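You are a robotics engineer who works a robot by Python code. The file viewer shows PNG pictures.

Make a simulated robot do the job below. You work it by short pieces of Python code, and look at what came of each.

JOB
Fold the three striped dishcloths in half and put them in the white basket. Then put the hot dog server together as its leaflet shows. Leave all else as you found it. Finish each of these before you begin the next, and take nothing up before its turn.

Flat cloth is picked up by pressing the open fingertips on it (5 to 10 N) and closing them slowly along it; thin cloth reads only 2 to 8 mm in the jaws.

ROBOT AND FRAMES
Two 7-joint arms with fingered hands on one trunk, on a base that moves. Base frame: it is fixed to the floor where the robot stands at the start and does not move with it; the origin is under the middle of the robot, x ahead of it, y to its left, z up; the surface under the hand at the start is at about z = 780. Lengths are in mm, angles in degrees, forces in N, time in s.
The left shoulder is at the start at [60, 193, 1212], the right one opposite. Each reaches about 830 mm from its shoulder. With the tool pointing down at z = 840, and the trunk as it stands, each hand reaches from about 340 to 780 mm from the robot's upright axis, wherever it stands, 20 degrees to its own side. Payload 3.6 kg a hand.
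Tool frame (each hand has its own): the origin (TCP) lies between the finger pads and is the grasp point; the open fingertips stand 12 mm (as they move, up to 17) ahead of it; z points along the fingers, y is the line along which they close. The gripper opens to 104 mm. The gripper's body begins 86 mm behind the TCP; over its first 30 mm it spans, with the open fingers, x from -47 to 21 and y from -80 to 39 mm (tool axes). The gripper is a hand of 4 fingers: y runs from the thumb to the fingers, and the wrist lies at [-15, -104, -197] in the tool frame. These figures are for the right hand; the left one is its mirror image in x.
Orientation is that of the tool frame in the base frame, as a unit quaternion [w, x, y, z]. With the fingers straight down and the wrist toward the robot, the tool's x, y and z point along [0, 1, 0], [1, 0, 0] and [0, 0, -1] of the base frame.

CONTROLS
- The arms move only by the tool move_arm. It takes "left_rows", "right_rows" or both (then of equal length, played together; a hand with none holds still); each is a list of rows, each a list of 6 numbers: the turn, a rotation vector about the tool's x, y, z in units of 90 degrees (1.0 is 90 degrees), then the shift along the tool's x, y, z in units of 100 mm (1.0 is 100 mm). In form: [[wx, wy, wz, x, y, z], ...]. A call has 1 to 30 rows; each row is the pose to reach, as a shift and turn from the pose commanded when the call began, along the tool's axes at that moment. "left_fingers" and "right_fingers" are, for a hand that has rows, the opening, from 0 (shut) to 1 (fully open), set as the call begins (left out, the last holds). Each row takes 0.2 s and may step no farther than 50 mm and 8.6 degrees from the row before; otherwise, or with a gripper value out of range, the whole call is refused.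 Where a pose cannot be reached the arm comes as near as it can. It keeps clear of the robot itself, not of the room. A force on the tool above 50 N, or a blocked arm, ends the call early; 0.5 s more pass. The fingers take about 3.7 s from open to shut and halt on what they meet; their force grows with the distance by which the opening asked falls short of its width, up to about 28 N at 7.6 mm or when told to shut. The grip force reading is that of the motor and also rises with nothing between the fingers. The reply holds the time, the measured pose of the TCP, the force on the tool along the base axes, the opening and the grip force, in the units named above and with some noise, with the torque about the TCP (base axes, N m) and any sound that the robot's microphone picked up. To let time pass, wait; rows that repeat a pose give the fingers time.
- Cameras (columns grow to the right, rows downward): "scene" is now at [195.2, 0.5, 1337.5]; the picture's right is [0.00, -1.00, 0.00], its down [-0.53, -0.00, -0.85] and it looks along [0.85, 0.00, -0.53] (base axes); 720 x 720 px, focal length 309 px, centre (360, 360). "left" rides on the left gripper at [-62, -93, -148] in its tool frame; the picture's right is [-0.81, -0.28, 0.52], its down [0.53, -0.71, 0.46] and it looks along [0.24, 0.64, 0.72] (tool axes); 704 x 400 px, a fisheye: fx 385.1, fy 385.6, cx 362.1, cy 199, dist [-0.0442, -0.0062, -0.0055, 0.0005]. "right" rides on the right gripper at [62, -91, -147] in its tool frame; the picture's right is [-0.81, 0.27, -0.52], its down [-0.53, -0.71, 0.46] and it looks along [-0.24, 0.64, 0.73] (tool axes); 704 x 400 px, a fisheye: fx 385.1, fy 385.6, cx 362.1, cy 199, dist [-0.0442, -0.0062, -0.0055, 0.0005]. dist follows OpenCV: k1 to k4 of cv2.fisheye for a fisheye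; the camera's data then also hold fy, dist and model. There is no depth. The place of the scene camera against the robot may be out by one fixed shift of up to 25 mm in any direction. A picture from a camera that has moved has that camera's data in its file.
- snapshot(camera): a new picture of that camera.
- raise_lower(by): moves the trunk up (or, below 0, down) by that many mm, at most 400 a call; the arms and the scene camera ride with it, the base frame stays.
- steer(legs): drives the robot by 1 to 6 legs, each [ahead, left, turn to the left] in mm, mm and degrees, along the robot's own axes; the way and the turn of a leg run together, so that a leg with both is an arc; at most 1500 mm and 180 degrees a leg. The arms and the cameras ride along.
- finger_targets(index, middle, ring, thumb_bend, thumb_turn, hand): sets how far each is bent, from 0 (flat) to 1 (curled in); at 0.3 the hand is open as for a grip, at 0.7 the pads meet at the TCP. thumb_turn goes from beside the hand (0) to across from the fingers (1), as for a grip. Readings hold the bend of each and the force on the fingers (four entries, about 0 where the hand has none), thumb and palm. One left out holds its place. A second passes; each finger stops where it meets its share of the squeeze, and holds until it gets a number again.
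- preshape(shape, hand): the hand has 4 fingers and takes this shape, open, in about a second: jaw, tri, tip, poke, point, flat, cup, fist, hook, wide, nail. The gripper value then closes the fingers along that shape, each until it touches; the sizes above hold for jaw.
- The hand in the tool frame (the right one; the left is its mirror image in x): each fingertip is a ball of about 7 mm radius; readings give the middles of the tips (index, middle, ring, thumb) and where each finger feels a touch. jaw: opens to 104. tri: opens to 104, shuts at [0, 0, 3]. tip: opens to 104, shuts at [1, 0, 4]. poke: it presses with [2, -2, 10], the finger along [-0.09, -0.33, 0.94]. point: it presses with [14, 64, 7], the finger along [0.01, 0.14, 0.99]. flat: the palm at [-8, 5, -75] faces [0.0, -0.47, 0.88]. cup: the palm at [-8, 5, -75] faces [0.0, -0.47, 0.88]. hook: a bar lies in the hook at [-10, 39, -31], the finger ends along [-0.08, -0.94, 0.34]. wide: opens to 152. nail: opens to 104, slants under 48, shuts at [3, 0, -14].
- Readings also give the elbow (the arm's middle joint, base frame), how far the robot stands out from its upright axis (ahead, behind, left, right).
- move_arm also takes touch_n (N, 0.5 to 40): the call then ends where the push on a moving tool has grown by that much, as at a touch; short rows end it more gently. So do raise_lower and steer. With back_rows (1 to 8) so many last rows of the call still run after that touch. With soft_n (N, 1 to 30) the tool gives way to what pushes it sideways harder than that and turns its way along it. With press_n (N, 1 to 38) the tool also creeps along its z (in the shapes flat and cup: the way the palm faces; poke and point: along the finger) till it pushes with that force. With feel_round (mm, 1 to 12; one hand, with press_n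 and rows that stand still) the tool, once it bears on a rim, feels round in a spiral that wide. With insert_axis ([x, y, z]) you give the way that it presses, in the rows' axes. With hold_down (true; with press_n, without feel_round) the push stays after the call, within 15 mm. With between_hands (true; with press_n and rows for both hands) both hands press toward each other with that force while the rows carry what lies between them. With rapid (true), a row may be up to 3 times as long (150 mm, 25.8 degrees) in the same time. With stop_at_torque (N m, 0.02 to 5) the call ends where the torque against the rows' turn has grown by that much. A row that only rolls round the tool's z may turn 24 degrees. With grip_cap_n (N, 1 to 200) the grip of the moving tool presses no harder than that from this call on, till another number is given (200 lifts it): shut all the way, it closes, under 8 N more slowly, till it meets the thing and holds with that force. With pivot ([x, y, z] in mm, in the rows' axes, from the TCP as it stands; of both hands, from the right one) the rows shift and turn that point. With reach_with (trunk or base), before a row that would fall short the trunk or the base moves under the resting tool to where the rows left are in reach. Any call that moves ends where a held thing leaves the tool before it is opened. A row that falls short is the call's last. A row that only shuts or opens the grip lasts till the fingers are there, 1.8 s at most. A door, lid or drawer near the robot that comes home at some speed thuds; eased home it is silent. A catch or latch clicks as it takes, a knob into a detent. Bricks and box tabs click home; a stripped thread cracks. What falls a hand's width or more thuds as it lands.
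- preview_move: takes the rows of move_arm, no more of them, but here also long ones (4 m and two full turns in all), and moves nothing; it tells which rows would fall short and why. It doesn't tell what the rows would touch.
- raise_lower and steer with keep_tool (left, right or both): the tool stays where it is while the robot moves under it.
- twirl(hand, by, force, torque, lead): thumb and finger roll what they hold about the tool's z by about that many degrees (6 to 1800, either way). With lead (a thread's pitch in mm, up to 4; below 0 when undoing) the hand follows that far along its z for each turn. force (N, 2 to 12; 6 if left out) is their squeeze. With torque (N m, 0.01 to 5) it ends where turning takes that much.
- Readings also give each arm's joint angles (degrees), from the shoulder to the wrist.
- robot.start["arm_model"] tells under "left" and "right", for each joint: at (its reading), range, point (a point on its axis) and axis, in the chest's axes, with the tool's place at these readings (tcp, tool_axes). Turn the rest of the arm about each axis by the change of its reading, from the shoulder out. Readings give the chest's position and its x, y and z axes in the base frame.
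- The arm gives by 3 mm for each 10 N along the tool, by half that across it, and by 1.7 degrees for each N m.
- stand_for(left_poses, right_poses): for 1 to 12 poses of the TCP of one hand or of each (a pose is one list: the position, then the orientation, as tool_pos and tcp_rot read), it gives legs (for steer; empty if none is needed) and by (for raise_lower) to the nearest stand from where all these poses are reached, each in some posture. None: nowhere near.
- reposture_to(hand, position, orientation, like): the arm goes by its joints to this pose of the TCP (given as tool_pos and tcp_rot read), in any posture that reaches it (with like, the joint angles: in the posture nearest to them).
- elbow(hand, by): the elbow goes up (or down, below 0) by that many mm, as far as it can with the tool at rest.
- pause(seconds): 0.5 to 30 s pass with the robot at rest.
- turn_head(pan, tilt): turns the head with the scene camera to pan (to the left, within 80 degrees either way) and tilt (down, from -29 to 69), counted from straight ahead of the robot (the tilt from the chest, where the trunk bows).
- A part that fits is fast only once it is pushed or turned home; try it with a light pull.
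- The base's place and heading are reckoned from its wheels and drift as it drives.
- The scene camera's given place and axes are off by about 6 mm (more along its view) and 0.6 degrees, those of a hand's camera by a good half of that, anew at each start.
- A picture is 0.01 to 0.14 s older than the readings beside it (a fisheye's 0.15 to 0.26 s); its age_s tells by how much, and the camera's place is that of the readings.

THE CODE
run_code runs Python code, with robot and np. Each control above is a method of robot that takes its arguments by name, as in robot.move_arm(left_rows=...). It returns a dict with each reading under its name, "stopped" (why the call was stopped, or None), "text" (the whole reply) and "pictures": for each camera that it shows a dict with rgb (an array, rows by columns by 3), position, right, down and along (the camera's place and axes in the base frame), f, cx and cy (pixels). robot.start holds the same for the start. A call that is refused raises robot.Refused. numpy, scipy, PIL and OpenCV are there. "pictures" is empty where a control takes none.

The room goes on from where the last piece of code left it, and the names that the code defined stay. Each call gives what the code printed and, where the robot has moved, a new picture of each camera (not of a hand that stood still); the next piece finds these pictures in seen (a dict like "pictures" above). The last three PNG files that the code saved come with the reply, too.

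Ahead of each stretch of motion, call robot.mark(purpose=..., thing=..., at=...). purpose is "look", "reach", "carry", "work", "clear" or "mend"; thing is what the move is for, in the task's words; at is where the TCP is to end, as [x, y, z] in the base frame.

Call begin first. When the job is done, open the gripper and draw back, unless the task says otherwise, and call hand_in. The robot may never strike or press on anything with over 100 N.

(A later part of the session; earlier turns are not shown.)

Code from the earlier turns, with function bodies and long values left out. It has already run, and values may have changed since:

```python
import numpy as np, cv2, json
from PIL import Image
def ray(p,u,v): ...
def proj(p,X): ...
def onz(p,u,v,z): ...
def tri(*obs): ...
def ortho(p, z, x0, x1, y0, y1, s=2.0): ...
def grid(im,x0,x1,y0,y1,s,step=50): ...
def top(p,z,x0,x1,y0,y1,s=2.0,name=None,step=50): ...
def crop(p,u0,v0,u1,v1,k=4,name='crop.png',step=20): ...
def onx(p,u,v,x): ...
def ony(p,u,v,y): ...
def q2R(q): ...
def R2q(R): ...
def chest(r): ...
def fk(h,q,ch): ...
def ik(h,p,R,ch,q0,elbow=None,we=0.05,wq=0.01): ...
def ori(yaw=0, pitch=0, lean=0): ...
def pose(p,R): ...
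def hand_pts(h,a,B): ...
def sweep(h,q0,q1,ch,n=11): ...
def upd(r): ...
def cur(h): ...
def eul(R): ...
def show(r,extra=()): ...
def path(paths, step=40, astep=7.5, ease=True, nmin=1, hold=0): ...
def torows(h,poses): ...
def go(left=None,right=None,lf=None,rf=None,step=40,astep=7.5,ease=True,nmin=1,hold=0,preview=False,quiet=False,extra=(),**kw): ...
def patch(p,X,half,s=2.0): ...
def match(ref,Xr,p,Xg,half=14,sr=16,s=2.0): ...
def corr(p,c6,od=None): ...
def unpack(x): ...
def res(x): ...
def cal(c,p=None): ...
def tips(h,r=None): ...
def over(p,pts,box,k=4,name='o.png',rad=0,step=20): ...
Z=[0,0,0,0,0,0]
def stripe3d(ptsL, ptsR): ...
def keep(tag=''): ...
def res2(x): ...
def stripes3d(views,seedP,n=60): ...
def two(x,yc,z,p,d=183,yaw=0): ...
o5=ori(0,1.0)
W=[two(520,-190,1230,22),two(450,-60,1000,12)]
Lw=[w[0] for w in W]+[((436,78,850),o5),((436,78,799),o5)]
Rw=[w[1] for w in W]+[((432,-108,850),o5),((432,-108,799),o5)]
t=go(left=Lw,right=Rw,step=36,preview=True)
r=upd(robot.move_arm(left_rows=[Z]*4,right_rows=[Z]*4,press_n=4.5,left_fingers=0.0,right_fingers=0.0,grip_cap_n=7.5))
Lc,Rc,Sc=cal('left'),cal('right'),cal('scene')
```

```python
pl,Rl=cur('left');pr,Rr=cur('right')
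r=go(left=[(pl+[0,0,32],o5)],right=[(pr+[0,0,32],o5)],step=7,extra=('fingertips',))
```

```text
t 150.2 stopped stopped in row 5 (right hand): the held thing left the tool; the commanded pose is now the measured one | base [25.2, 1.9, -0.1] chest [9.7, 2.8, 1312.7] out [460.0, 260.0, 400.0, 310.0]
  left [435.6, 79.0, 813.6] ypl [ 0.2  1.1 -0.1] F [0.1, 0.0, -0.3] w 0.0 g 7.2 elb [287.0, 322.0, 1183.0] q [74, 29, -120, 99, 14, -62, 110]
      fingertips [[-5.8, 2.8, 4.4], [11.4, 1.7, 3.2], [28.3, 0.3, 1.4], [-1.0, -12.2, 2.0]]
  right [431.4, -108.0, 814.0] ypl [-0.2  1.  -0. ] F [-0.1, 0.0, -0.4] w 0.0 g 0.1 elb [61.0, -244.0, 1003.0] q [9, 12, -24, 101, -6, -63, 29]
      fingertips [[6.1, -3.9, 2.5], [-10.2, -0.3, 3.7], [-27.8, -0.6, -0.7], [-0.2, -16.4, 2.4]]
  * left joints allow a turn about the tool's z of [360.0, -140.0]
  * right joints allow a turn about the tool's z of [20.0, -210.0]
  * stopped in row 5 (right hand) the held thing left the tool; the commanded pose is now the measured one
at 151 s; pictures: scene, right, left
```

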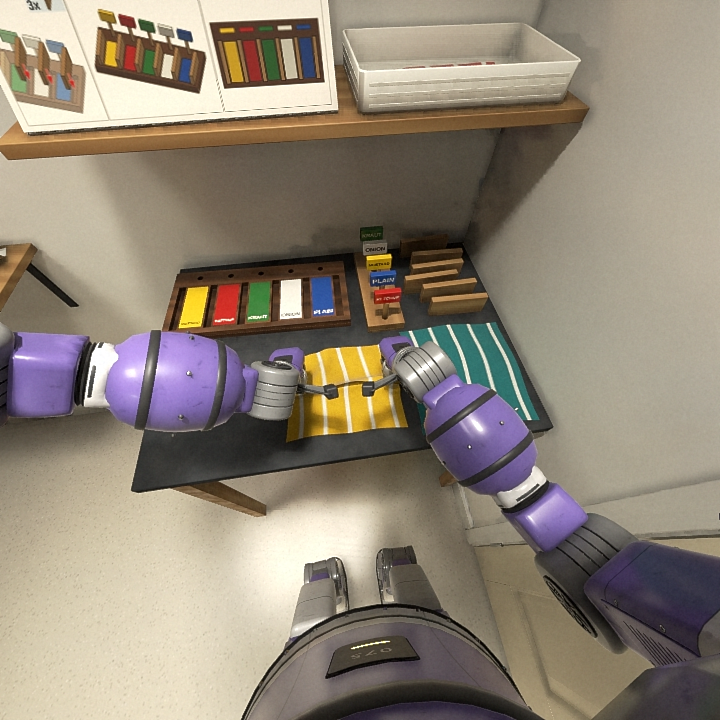

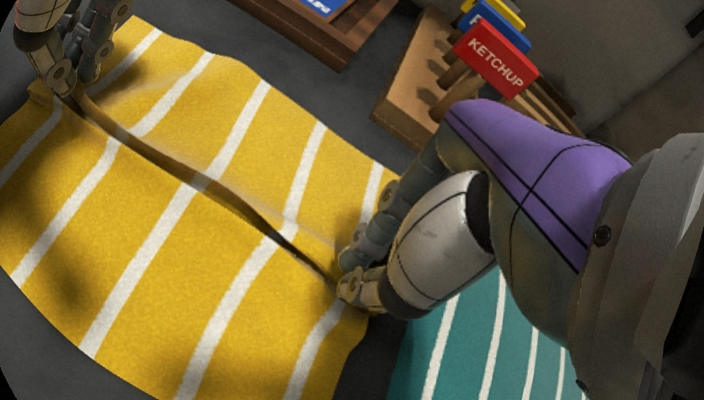

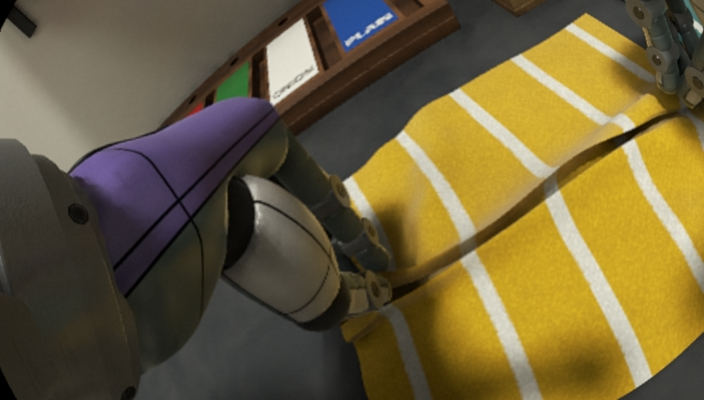

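```python
keep('yellowlift')
Lc,Rc,Sc=cal('left'),cal('right'),cal('scene')
top(Sc,782,290,600,-170,140,3,'a.png')
crop(seen['right'],0,0,440,400,3,'b.png');crop(seen['left'],300,0,704,400,3,'c.png')
```

```text
at 151 s; pictures: a.png, b.png, c.png
```

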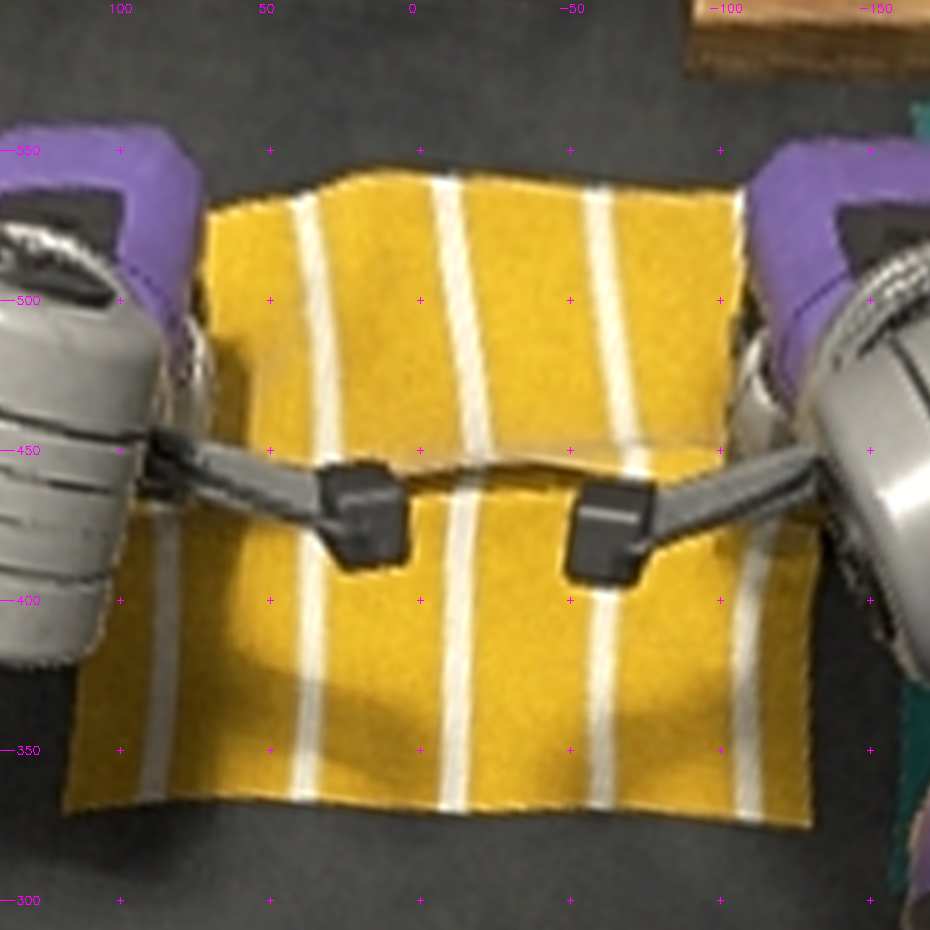

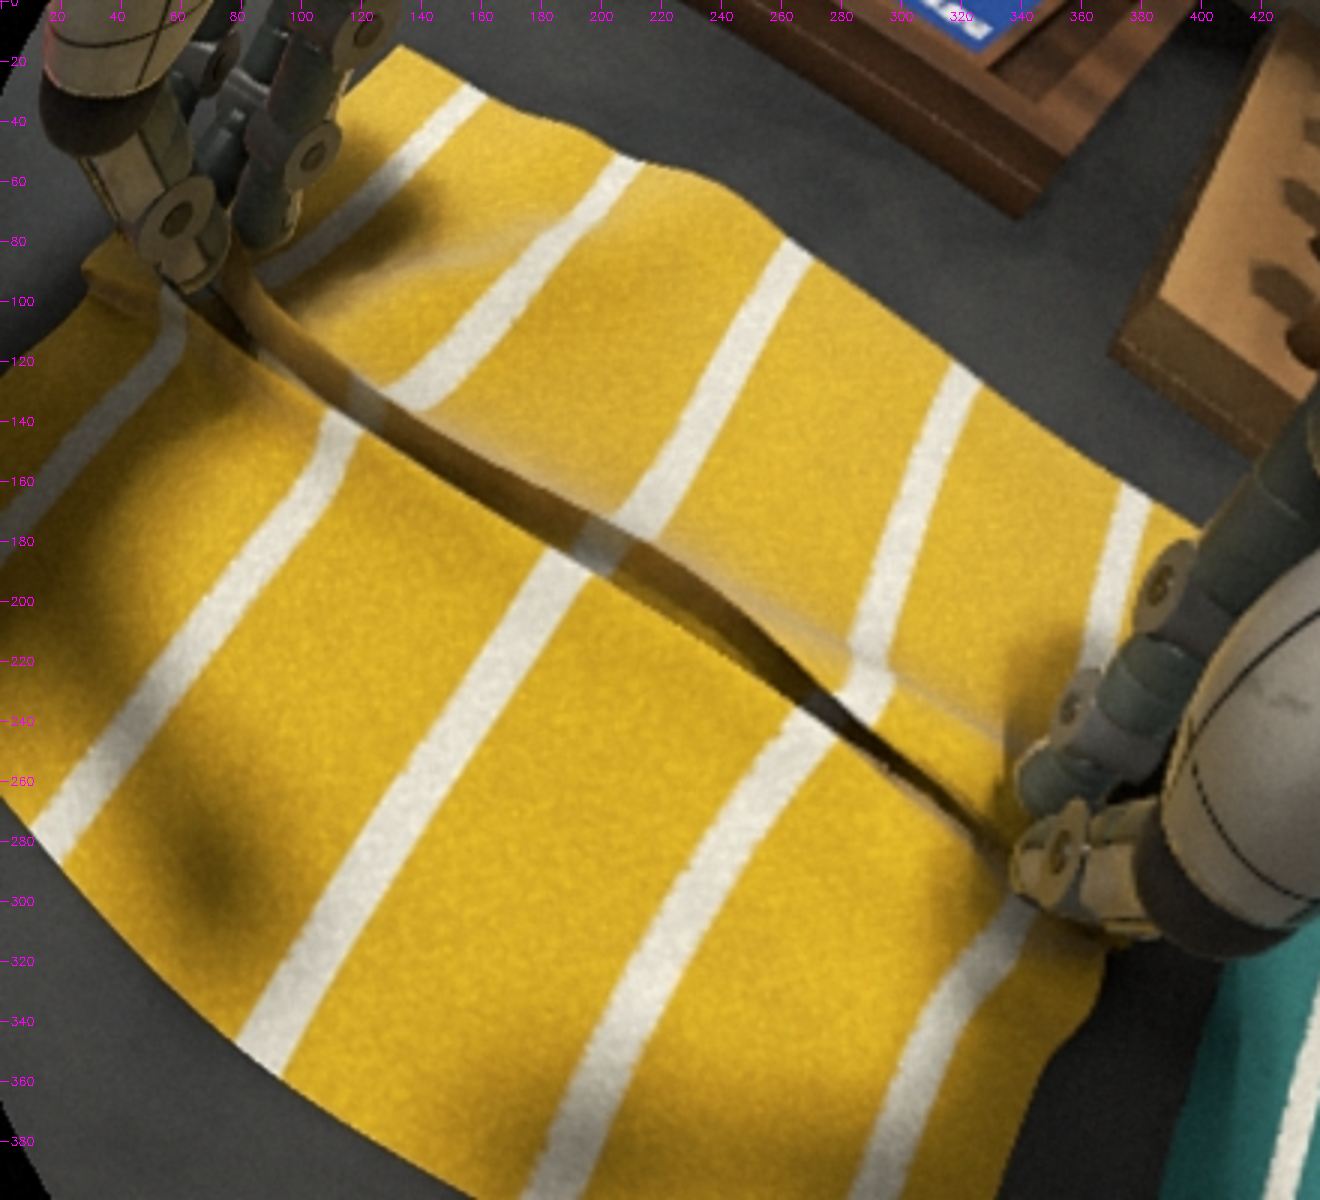

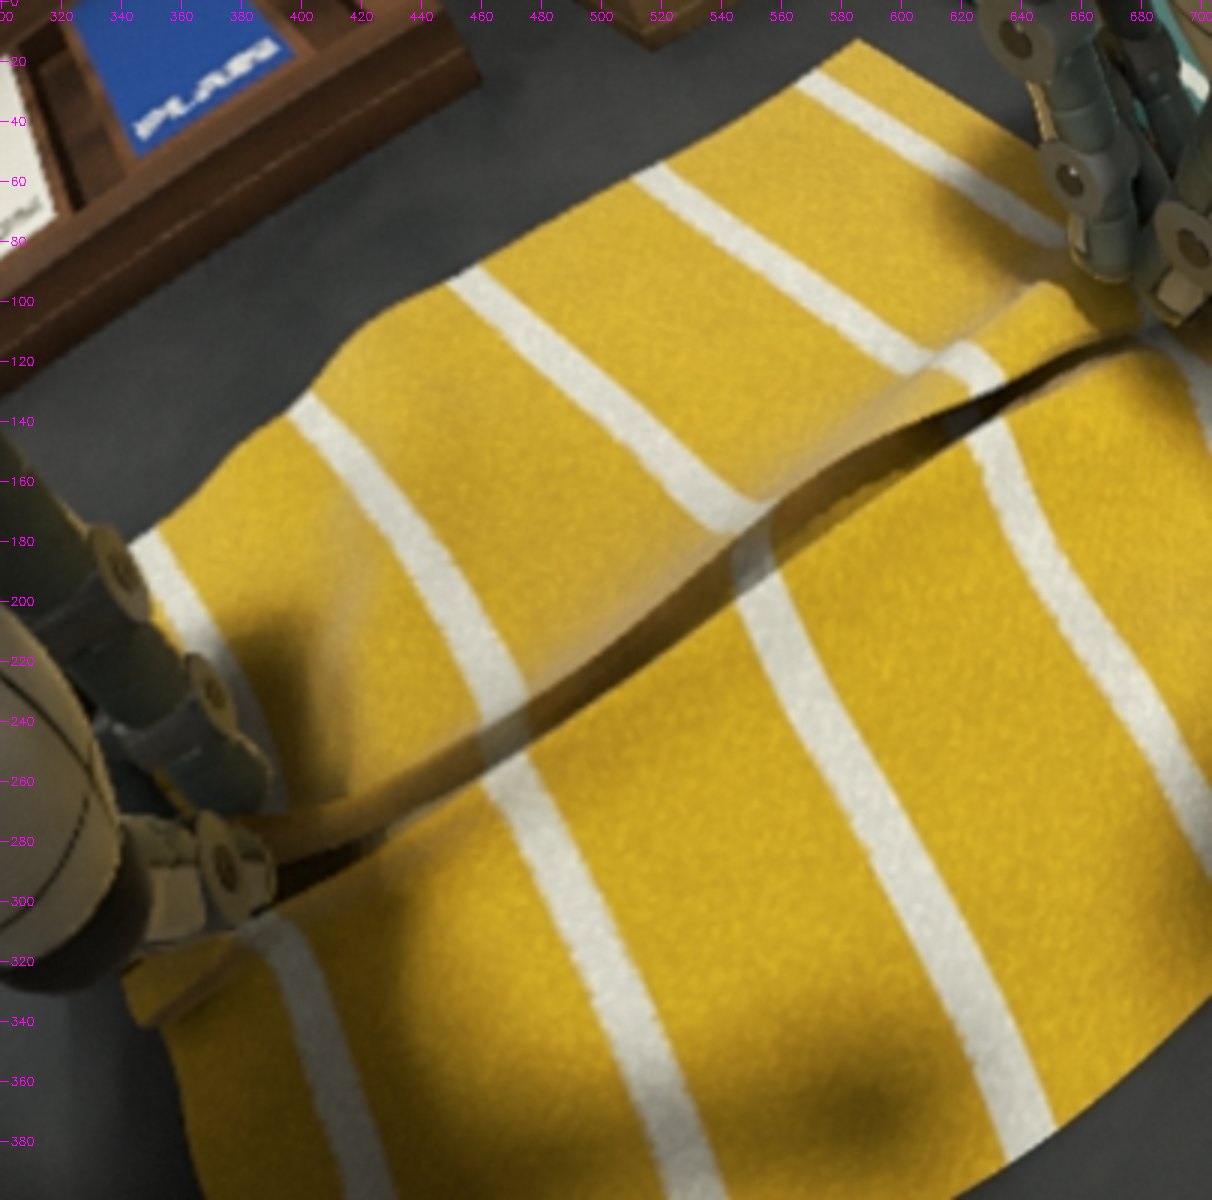

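```python
robot.mark(purpose='mend',thing='yellow dishcloth',at=[431,-108,790])
r=go(left=[((435,79,812),o5),((434,79,830),o5)],right=[((431,-108,816),o5),((431,-108,830),o5)],lf=0.4,rf=0.4,nmin=7,quiet=True,grip_cap_n=200)
r=upd(robot.preshape(shape='wide',hand='left'));r=upd(robot.preshape(shape='wide',hand='right'));show(r,('fingertips',))
r=go(left=[((433,79,822),o5),((433,79,805),o5)],right=[((429,-108,822),o5),((429,-108,805),o5)],lf=0.62,rf=0.62,nmin=8,extra=('fingertips',))
```

```text
t 154.1 stopped None | base [25.2, 1.9, -0.1] chest [9.7, 2.8, 1312.7] out [510.0, 260.0, 400.0, 310.0]
  left [434.2, 79.0, 829.9] ypl [ 0.2  0.9 -0.2] F [0.1, 0.0, -0.1] w 151.5 g 0.1 elb [288.0, 328.0, 1191.0] q [76, 30, -119, 102, 15, -64, 109]
      fingertips [[-5.9, 82.2, -13.1], [11.3, 82.3, -12.5], [26.4, 83.7, -16.2], [0.1, -84.1, -15.0]]
  right [431.4, -108.0, 830.0] ypl [-0.  1. -0.] F [-0.1, 0.3, -0.3] w 148.1 g 0.1 elb [62.0, -245.0, 1003.0] q [9, 12, -24, 104, -5, -66, 28]
      fingertips [[6.3, 81.6, -13.7], [-12.4, 82.5, -11.8], [-27.4, 78.7, -12.5], [-0.9, -82.2, -12.7]]
t 156.1 stopped None | base [25.2, 1.9, -0.1] chest [9.6, 2.8, 1312.7] out [480.0, 260.0, 390.0, 310.0]
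  left [433.0, 78.5, 805.0] ypl [-0.4  0.8  0.3] F [-0.1, -0.3, 0.0] w 94.1 g 0.0 elb [285.0, 321.0, 1178.0] q [73, 29, -120, 98, 12, -60, 110]
      fingertips [[-6.5, 55.0, 3.9], [10.6, 53.9, 3.8], [26.9, 54.5, 0.5], [-0.1, -55.4, 2.9]]
  right [428.3, -107.7, 804.9] ypl [-0.  1. -0.] F [-0.7, 0.1, -0.6] w 93.8 g 0.1 elb [57.0, -243.0, 1003.0] q [8, 12, -24, 100, -7, -61, 29]
      fingertips [[6.2, 54.3, 3.5], [-11.1, 53.8, 3.4], [-26.9, 54.3, -0.2], [0.2, -55.5, 2.4]]
  * left joints allow a turn about the tool's z of [200.0, -140.0]
  * right joints allow a turn about the tool's z of [20.0, -210.0]
at 156 s; pictures: scene, right, left
```

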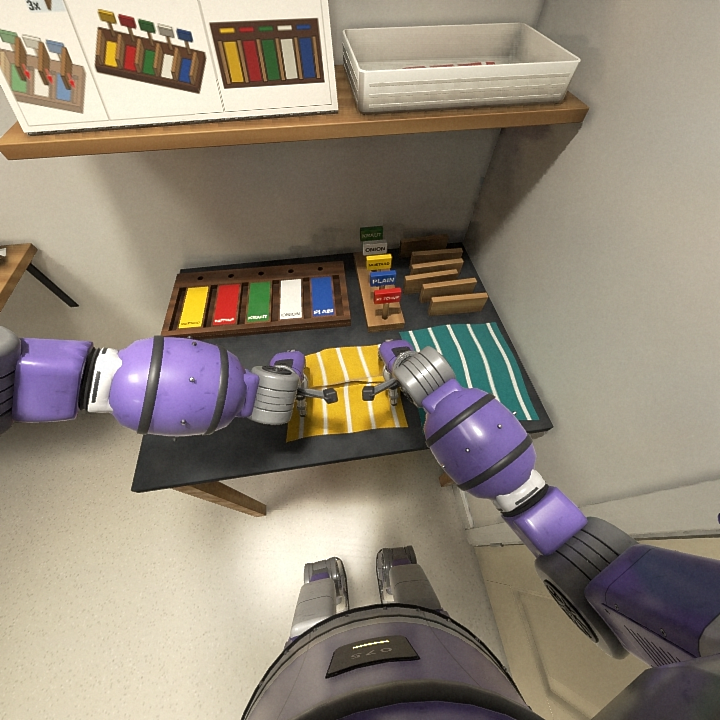

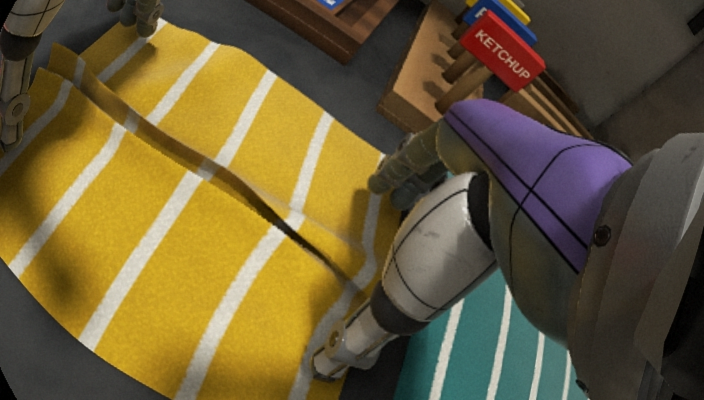

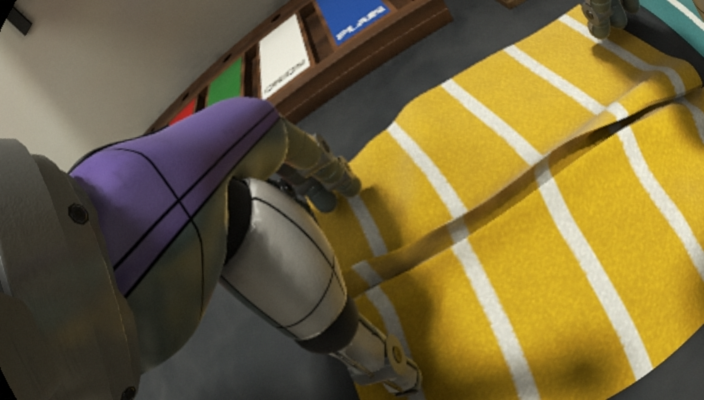

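```python
r=upd(robot.move_arm(left_rows=[Z]*6,right_rows=[Z]*6,press_n=7));show(r,('moment',))
for f in (0.76,0.88,1.0):
    r=upd(robot.move_arm(left_rows=[Z]*3,right_rows=[Z]*3,press_n=8,left_fingers=f,right_fingers=f))
    print(f,r['left_tool_pos'],r['left_force'],r['left_moment'],r['left_width'],r['right_tool_pos'],r['right_force'],r['right_moment'],r['right_width'])
```

```text
t 157.8 stopped None | base [25.2, 1.9, -0.1] chest [8.5, 2.9, 1312.9] out [480.0, 260.0, 390.0, 310.0]
  left [433.2, 78.2, 791.6] ypl [-0.4  1.   0.3] F [-0.4, 1.0, 7.1] w 93.2 g 0.0 elb [282.0, 316.0, 1168.0] q [71, 28, -119, 95, 11, -59, 111]
      moment [0.02, 0.0, -0.01]
  right [429.8, -107.5, 791.1] ypl [ 0.   0.9 -0.1] F [-1.1, 0.8, 7.8] w 92.1 g 0.1 elb [59.0, -240.0, 1002.0] q [8, 12, -25, 97, -7, -59, 30]
      moment [-0.12, 0.03, -0.04]
  * left_mean force [0.18, 0.0, 1.75]
  * right_mean force [-0.36, 0.41, 2.25]
  * left joints allow a turn about the tool's z of [150.0, -140.0]
  * right joints allow a turn about the tool's z of [20.0, -200.0]
0.76 [433.9, 78.4, 787.2] [-0.5, -0.3, 7.7] [0.11, -0.2, 0.16] 116.5 [430.5, -106.9, 791.9] [1.3, 0.5, 7.7] [-0.04, 0.1, 0.02] 92.1
0.88 [434.0, 78.0, 784.3] [0.8, -0.5, 10.1] [0.09, -0.12, 0.01] 126.0 [429.1, -107.5, 781.3] [-1.9, -0.2, 9.6] [-0.01, 0.41, -0.03] 134.4
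1.0 [433.3, 78.7, 774.3] [0.7, 0.5, 1.3] [-0.02, 0.07, -0.01] 151.5 [430.0, -107.6, 772.7] [-1.9, -1.4, 9.4] [-0.02, 0.15, 0.0] 152.0
at 164 s; pictures: scene, right, left
```

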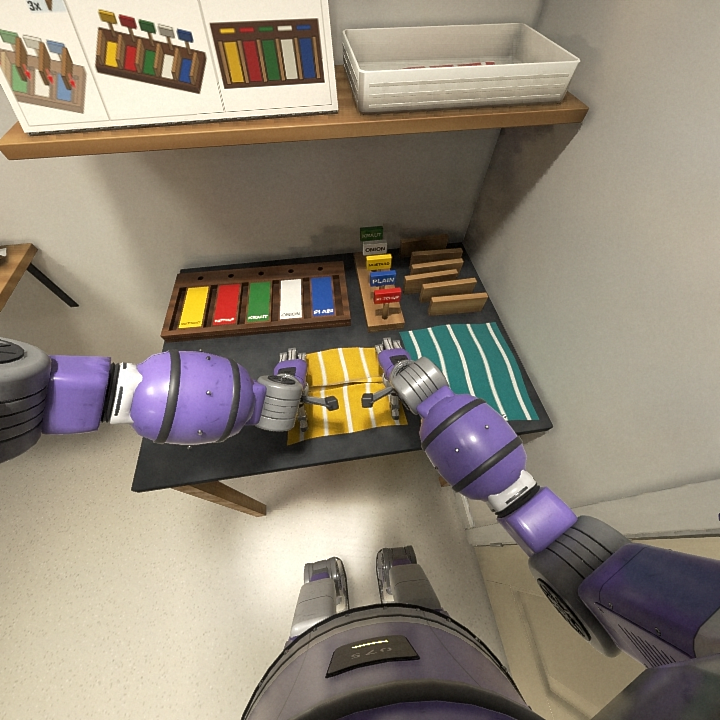

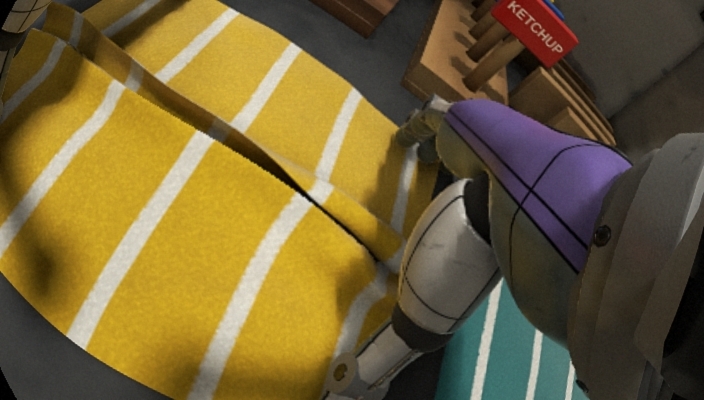

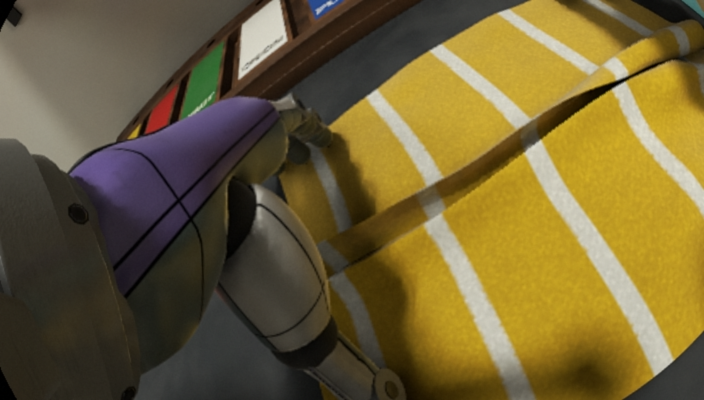

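```python
robot.mark(purpose='mend',thing='yellow dishcloth',at=[378,-108,780])
o6=ori(0,6);tp=np.array([0,-83,-7.])
def about(h,R,tp,d=(0,0,0)):
    p,R0=cur(h);return p+R0@tp-R@tp+np.array(d)
pl=about('left',o6,tp);pr=about('right',o6,tp,(0,0,1))
r=go(left=[(pl,o6)],right=[(pr,o6)],nmin=3,press_n=4,extra=('moment',))
pl,Rl=cur('left');pr,Rr=cur('right')
r=go(left=[(pl+[-54,0,0],Rl)],right=[(pr+[-50,0,0],Rr)],step=8,press_n=4,extra=('moment',))
```

```text
t 165.0 stopped None | base [25.2, 1.9, -0.1] chest [9.2, 2.9, 1312.8] out [500.0, 260.0, 390.0, 310.0]
  left [434.2, 79.6, 779.6] ypl [0.2 5.7 0. ] F [1.8, 0.8, 6.3] w 151.8 g 0.1 elb [272.0, 314.0, 1150.0] q [67, 27, -119, 93, 3, -62, 114]
      moment [-0.01, 0.52, -0.08]
  right [430.4, -107.8, 779.4] ypl [ 0.3  5.4 -0.1] F [-0.8, -0.7, 7.2] w 152.0 g 0.1 elb [45.0, -239.0, 1001.0] q [6, 11, -24, 95, -11, -51, 32]
      moment [0.01, 0.53, 0.05]
  * left_touch [None, None, None, [-0.1, -84.6, -8.4]]
  * left joints allow a turn about the tool's z of [350.0, -140.0]
  * right joints allow a turn about the tool's z of [10.0, -220.0]
t 167.1 stopped None | base [25.2, 1.9, -0.1] chest [9.9, 2.5, 1312.7] out [450.0, 260.0, 400.0, 310.0]
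  left [382.0, 78.2, 781.0] ypl [0.5 5.8 0.1] F [4.2, -1.4, 6.0] w 151.8 g 0.1 elb [256.0, 327.0, 1136.0] q [63, 30, -118, 102, -3, -70, 116]
      moment [-0.03, 0.54, 0.11]
  right [381.0, -107.6, 780.5] ypl [0.2 6.  0. ] F [2.2, 0.8, 3.4] w 152.0 g 0.0 elb [-4.0, -243.0, 1003.0] q [-3, 12, -24, 103, -16, -50, 34]
      moment [-0.01, 0.29, -0.08]
  * left_touch [None, None, None, [-0.4, -85.3, -8.4]]
  * left joints allow a turn about the tool's z of [340.0, -160.0]
  * right joints allow a turn about the tool's z of [10.0, -270.0]
at 167 s; pictures: scene, right, left
```

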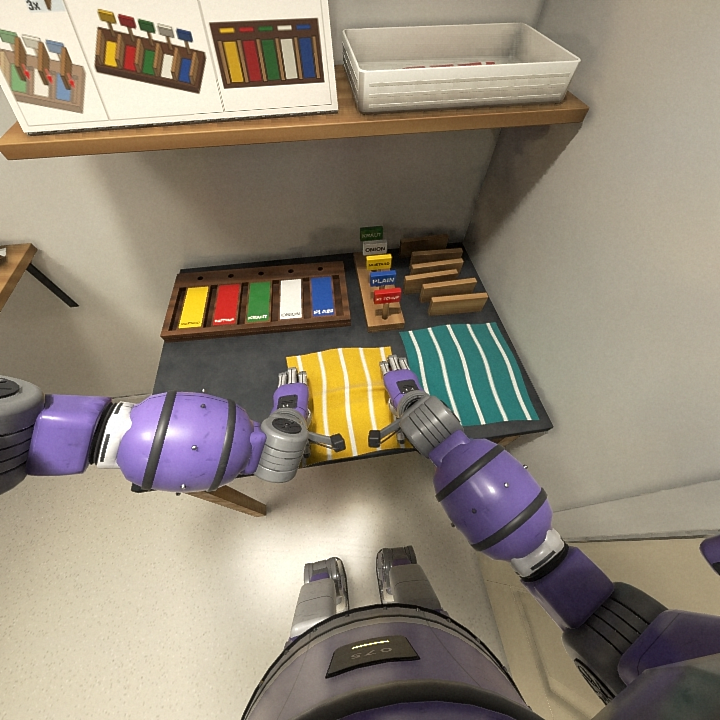

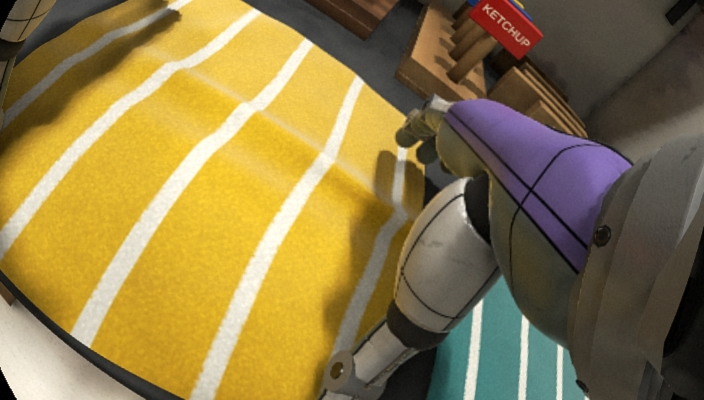

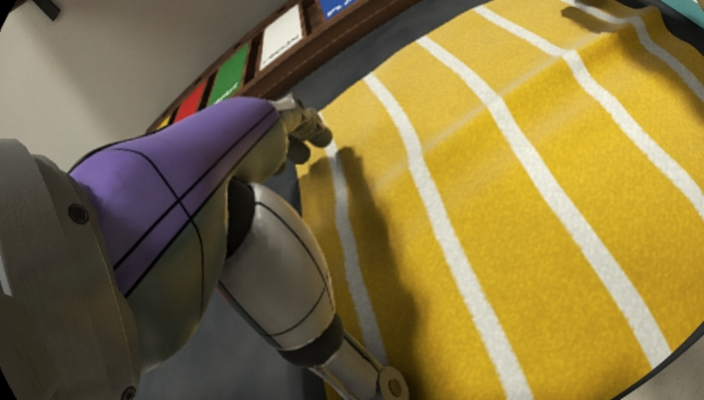

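```python
keep('yellowflat2')
Lc,Rc,Sc=cal('left'),cal('right'),cal('scene')
a=top(Sc,782,260,570,-160,140,3,None);b=top(Rc,782,260,570,-160,140,3,None)
Image.fromarray(np.hstack([a,b])).save('a.png')
top(Lc,782,260,570,-160,140,3,'b.png')
```

```text
at 167 s; pictures: a.png, b.png
```

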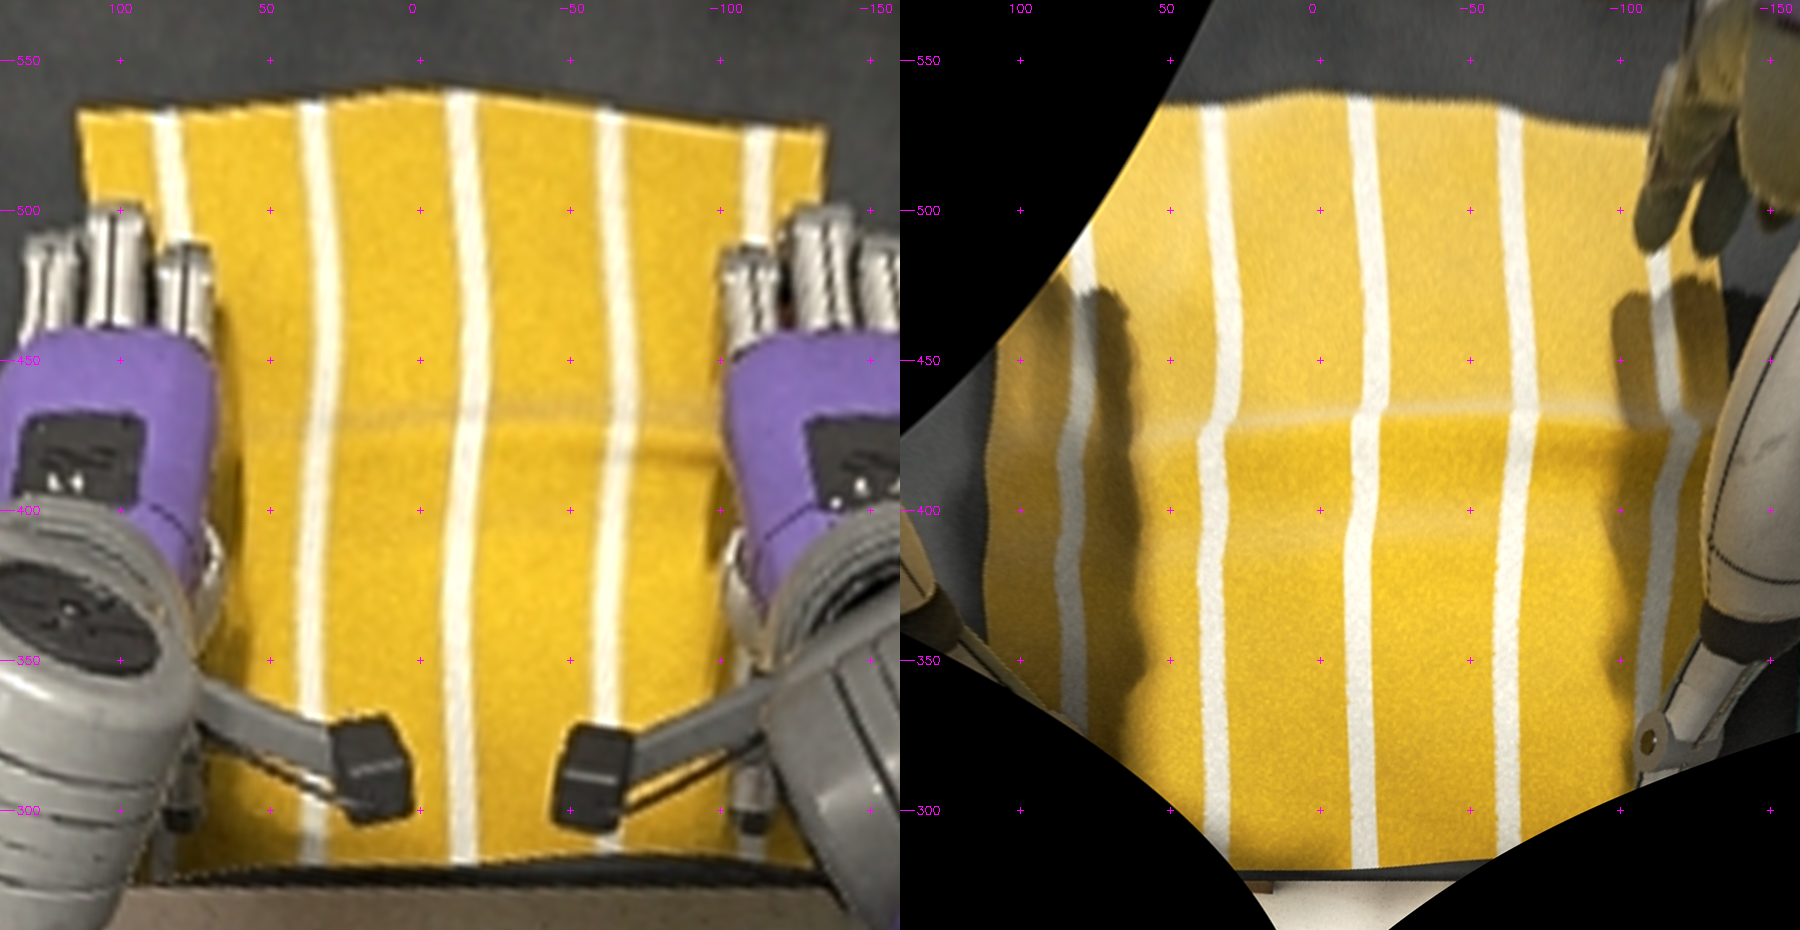

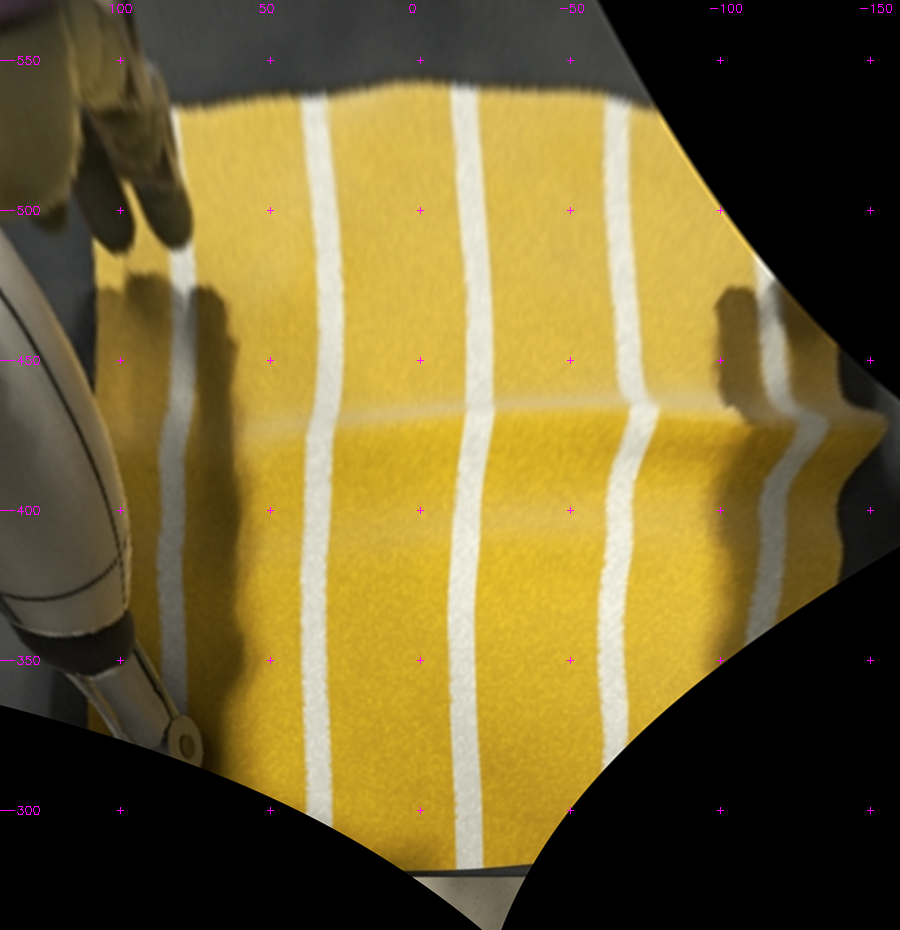

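```python
robot.mark(purpose='reach',thing='yellow dishcloth',at=[412,-107,792])
pl,Rl=cur('left');pr,Rr=cur('right')
r=go(left=[(pl+[2,0,20],ori(0,4)),((400,79,830),o5)],right=[(pr+[2,0,20],ori(0,4)),((402,-107,830),o5)],step=16,quiet=True)
r=upd(robot.preshape(shape='jaw',hand='left'));r=upd(robot.preshape(shape='jaw',hand='right'))
r=go(left=[((411,79,824),o5),((411,79,816),o5)],right=[((413,-107,826),o5),((413,-107,818),o5)],lf=0.36,rf=0.37,nmin=11,quiet=True)
r=go(left=[((411,79,796),o5)],right=[((413,-107,796),o5)],step=10,quiet=True)
r=upd(robot.move_arm(left_rows=[Z]*5,right_rows=[Z]*5,press_n=4.5));show(r,('moment','fingertips'))
robot.mark(purpose='work',thing='yellow dishcloth',at=[413,-107,792])
r=upd(robot.move_arm(left_rows=[Z]*4,right_rows=[Z]*4,press_n=4.5,left_fingers=0.0,right_fingers=0.0,grip_cap_n=7.5));show(r,('moment','fingertips'))
```

```text
t 175.8 stopped None | base [25.2, 1.9, -0.1] chest [8.8, 2.8, 1312.9] out [450.0, 260.0, 400.0, 320.0]
  left [410.6, 78.4, 792.8] ypl [-0.3  1.   0.2] F [-0.1, 0.7, 5.4] w 37.8 g 0.0 elb [270.0, 327.0, 1157.0] q [68, 30, -116, 99, 8, -63, 109]
      moment [-0.02, 0.16, -0.03]
      fingertips [[-5.9, 26.1, 4.0], [11.6, 26.2, 4.1], [26.7, 26.3, -1.2], [0.8, -27.7, 2.2]]
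  right [412.9, -106.3, 792.7] ypl [ 0.   0.8 -0.3] F [-1.0, 0.2, 4.9] w 38.6 g 0.2 elb [45.0, -246.0, 1002.0] q [6, 13, -25, 100, -8, -59, 31]
      moment [-0.06, 0.09, -0.04]
      fingertips [[5.8, 26.8, 4.4], [-11.6, 26.2, 5.0], [-27.5, 26.8, 0.4], [-0.3, -26.6, 3.2]]
  * left_mean force [0.03, 0.42, 2.7]
  * right_mean force [-0.68, 0.36, 3.19]
  * left joints allow a turn about the tool's z of [350.0, -150.0]
  * right joints allow a turn about the tool's z of [20.0, -220.0]
t 179.5 stopped None | base [25.2, 1.9, -0.1] chest [9.2, 2.8, 1312.8] out [430.0, 260.0, 400.0, 320.0]
  left [412.0, 78.6, 792.0] ypl [-0.4  1.3  0.2] F [1.8, -1.2, 3.3] w 0.0 g 7.8 elb [269.0, 327.0, 1156.0] q [67, 30, -116, 99, 8, -63, 109]
      moment [0.06, -0.01, 0.01]
      fingertips [[-5.8, -3.3, 2.1], [10.3, -1.9, 2.8], [26.5, -0.1, -0.1], [0.4, -11.7, 1.6]]
  right [412.8, -105.7, 792.9] ypl [ 0.2  1.1 -0.4] F [-1.4, 1.2, 4.6] w 0.0 g 7.5 elb [44.0, -246.0, 1002.0] q [6, 13, -25, 100, -8, -59, 31]
      moment [-0.04, 0.02, -0.03]
      fingertips [[5.6, -2.4, 2.8], [-10.9, -1.2, 3.0], [-27.2, 0.0, 0.2], [0.0, -16.0, 2.7]]
  * left_mean force [0.61, -0.56, 4.61]
  * right_mean force [-1.34, 0.53, 4.98]
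  * left joints allow a turn about the tool's z of [350.0, -150.0]
  * right joints allow a turn about the tool's z of [20.0, -210.0]
at 180 s; pictures: scene, right, left
```

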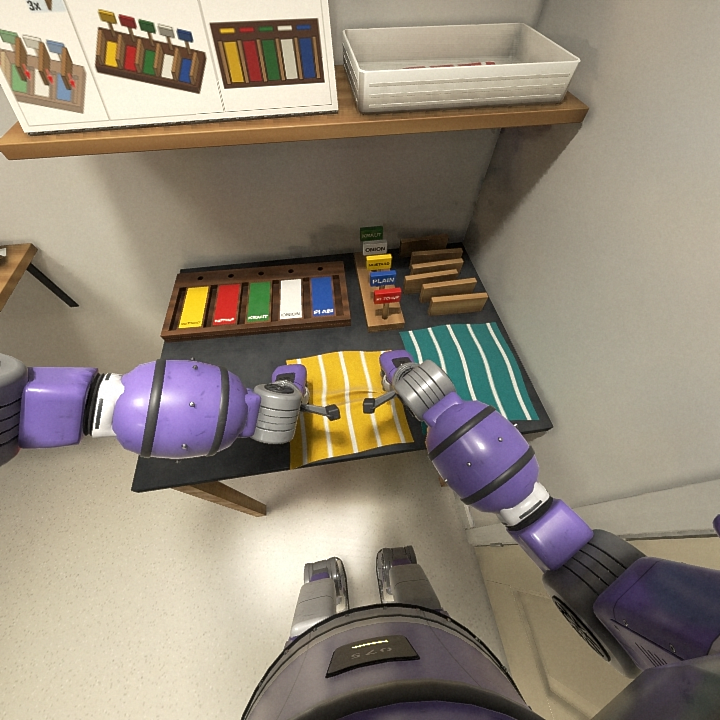

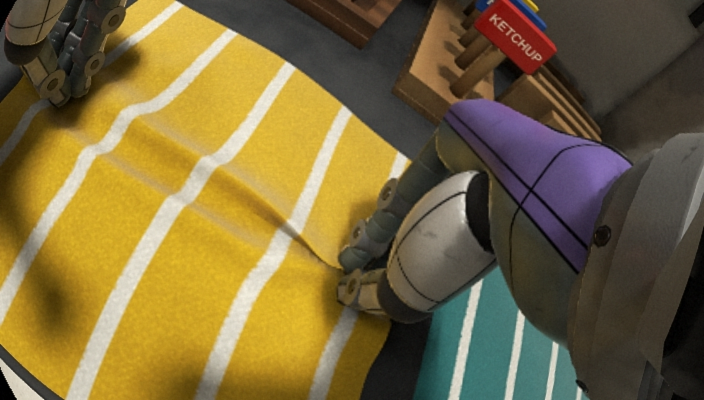

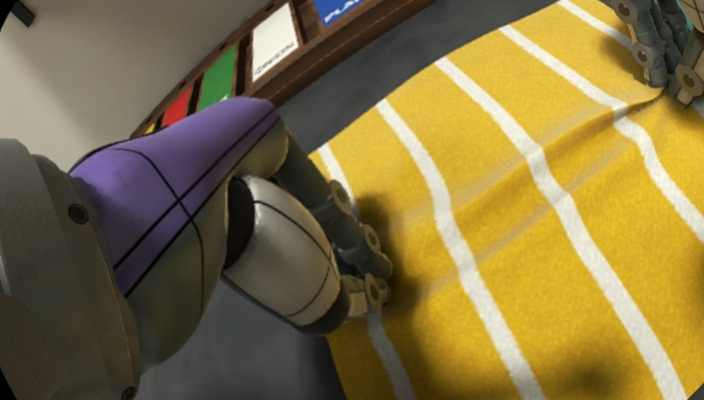

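```python
keep('yellowpinch2')
Lc,Rc,Sc=cal('left'),cal('right'),cal('scene')
a=top(Sc,782,260,570,-160,140,3,None);b=top(Rc,782,260,570,-160,140,3,None)
Image.fromarray(np.hstack([a,b])).save('a.png')
crop(seen['left'],300,0,704,400,3,'c.png');crop(seen['right'],0,0,440,400,3,'b.png')
```

```text
at 180 s; pictures: a.png, c.png, b.png
```

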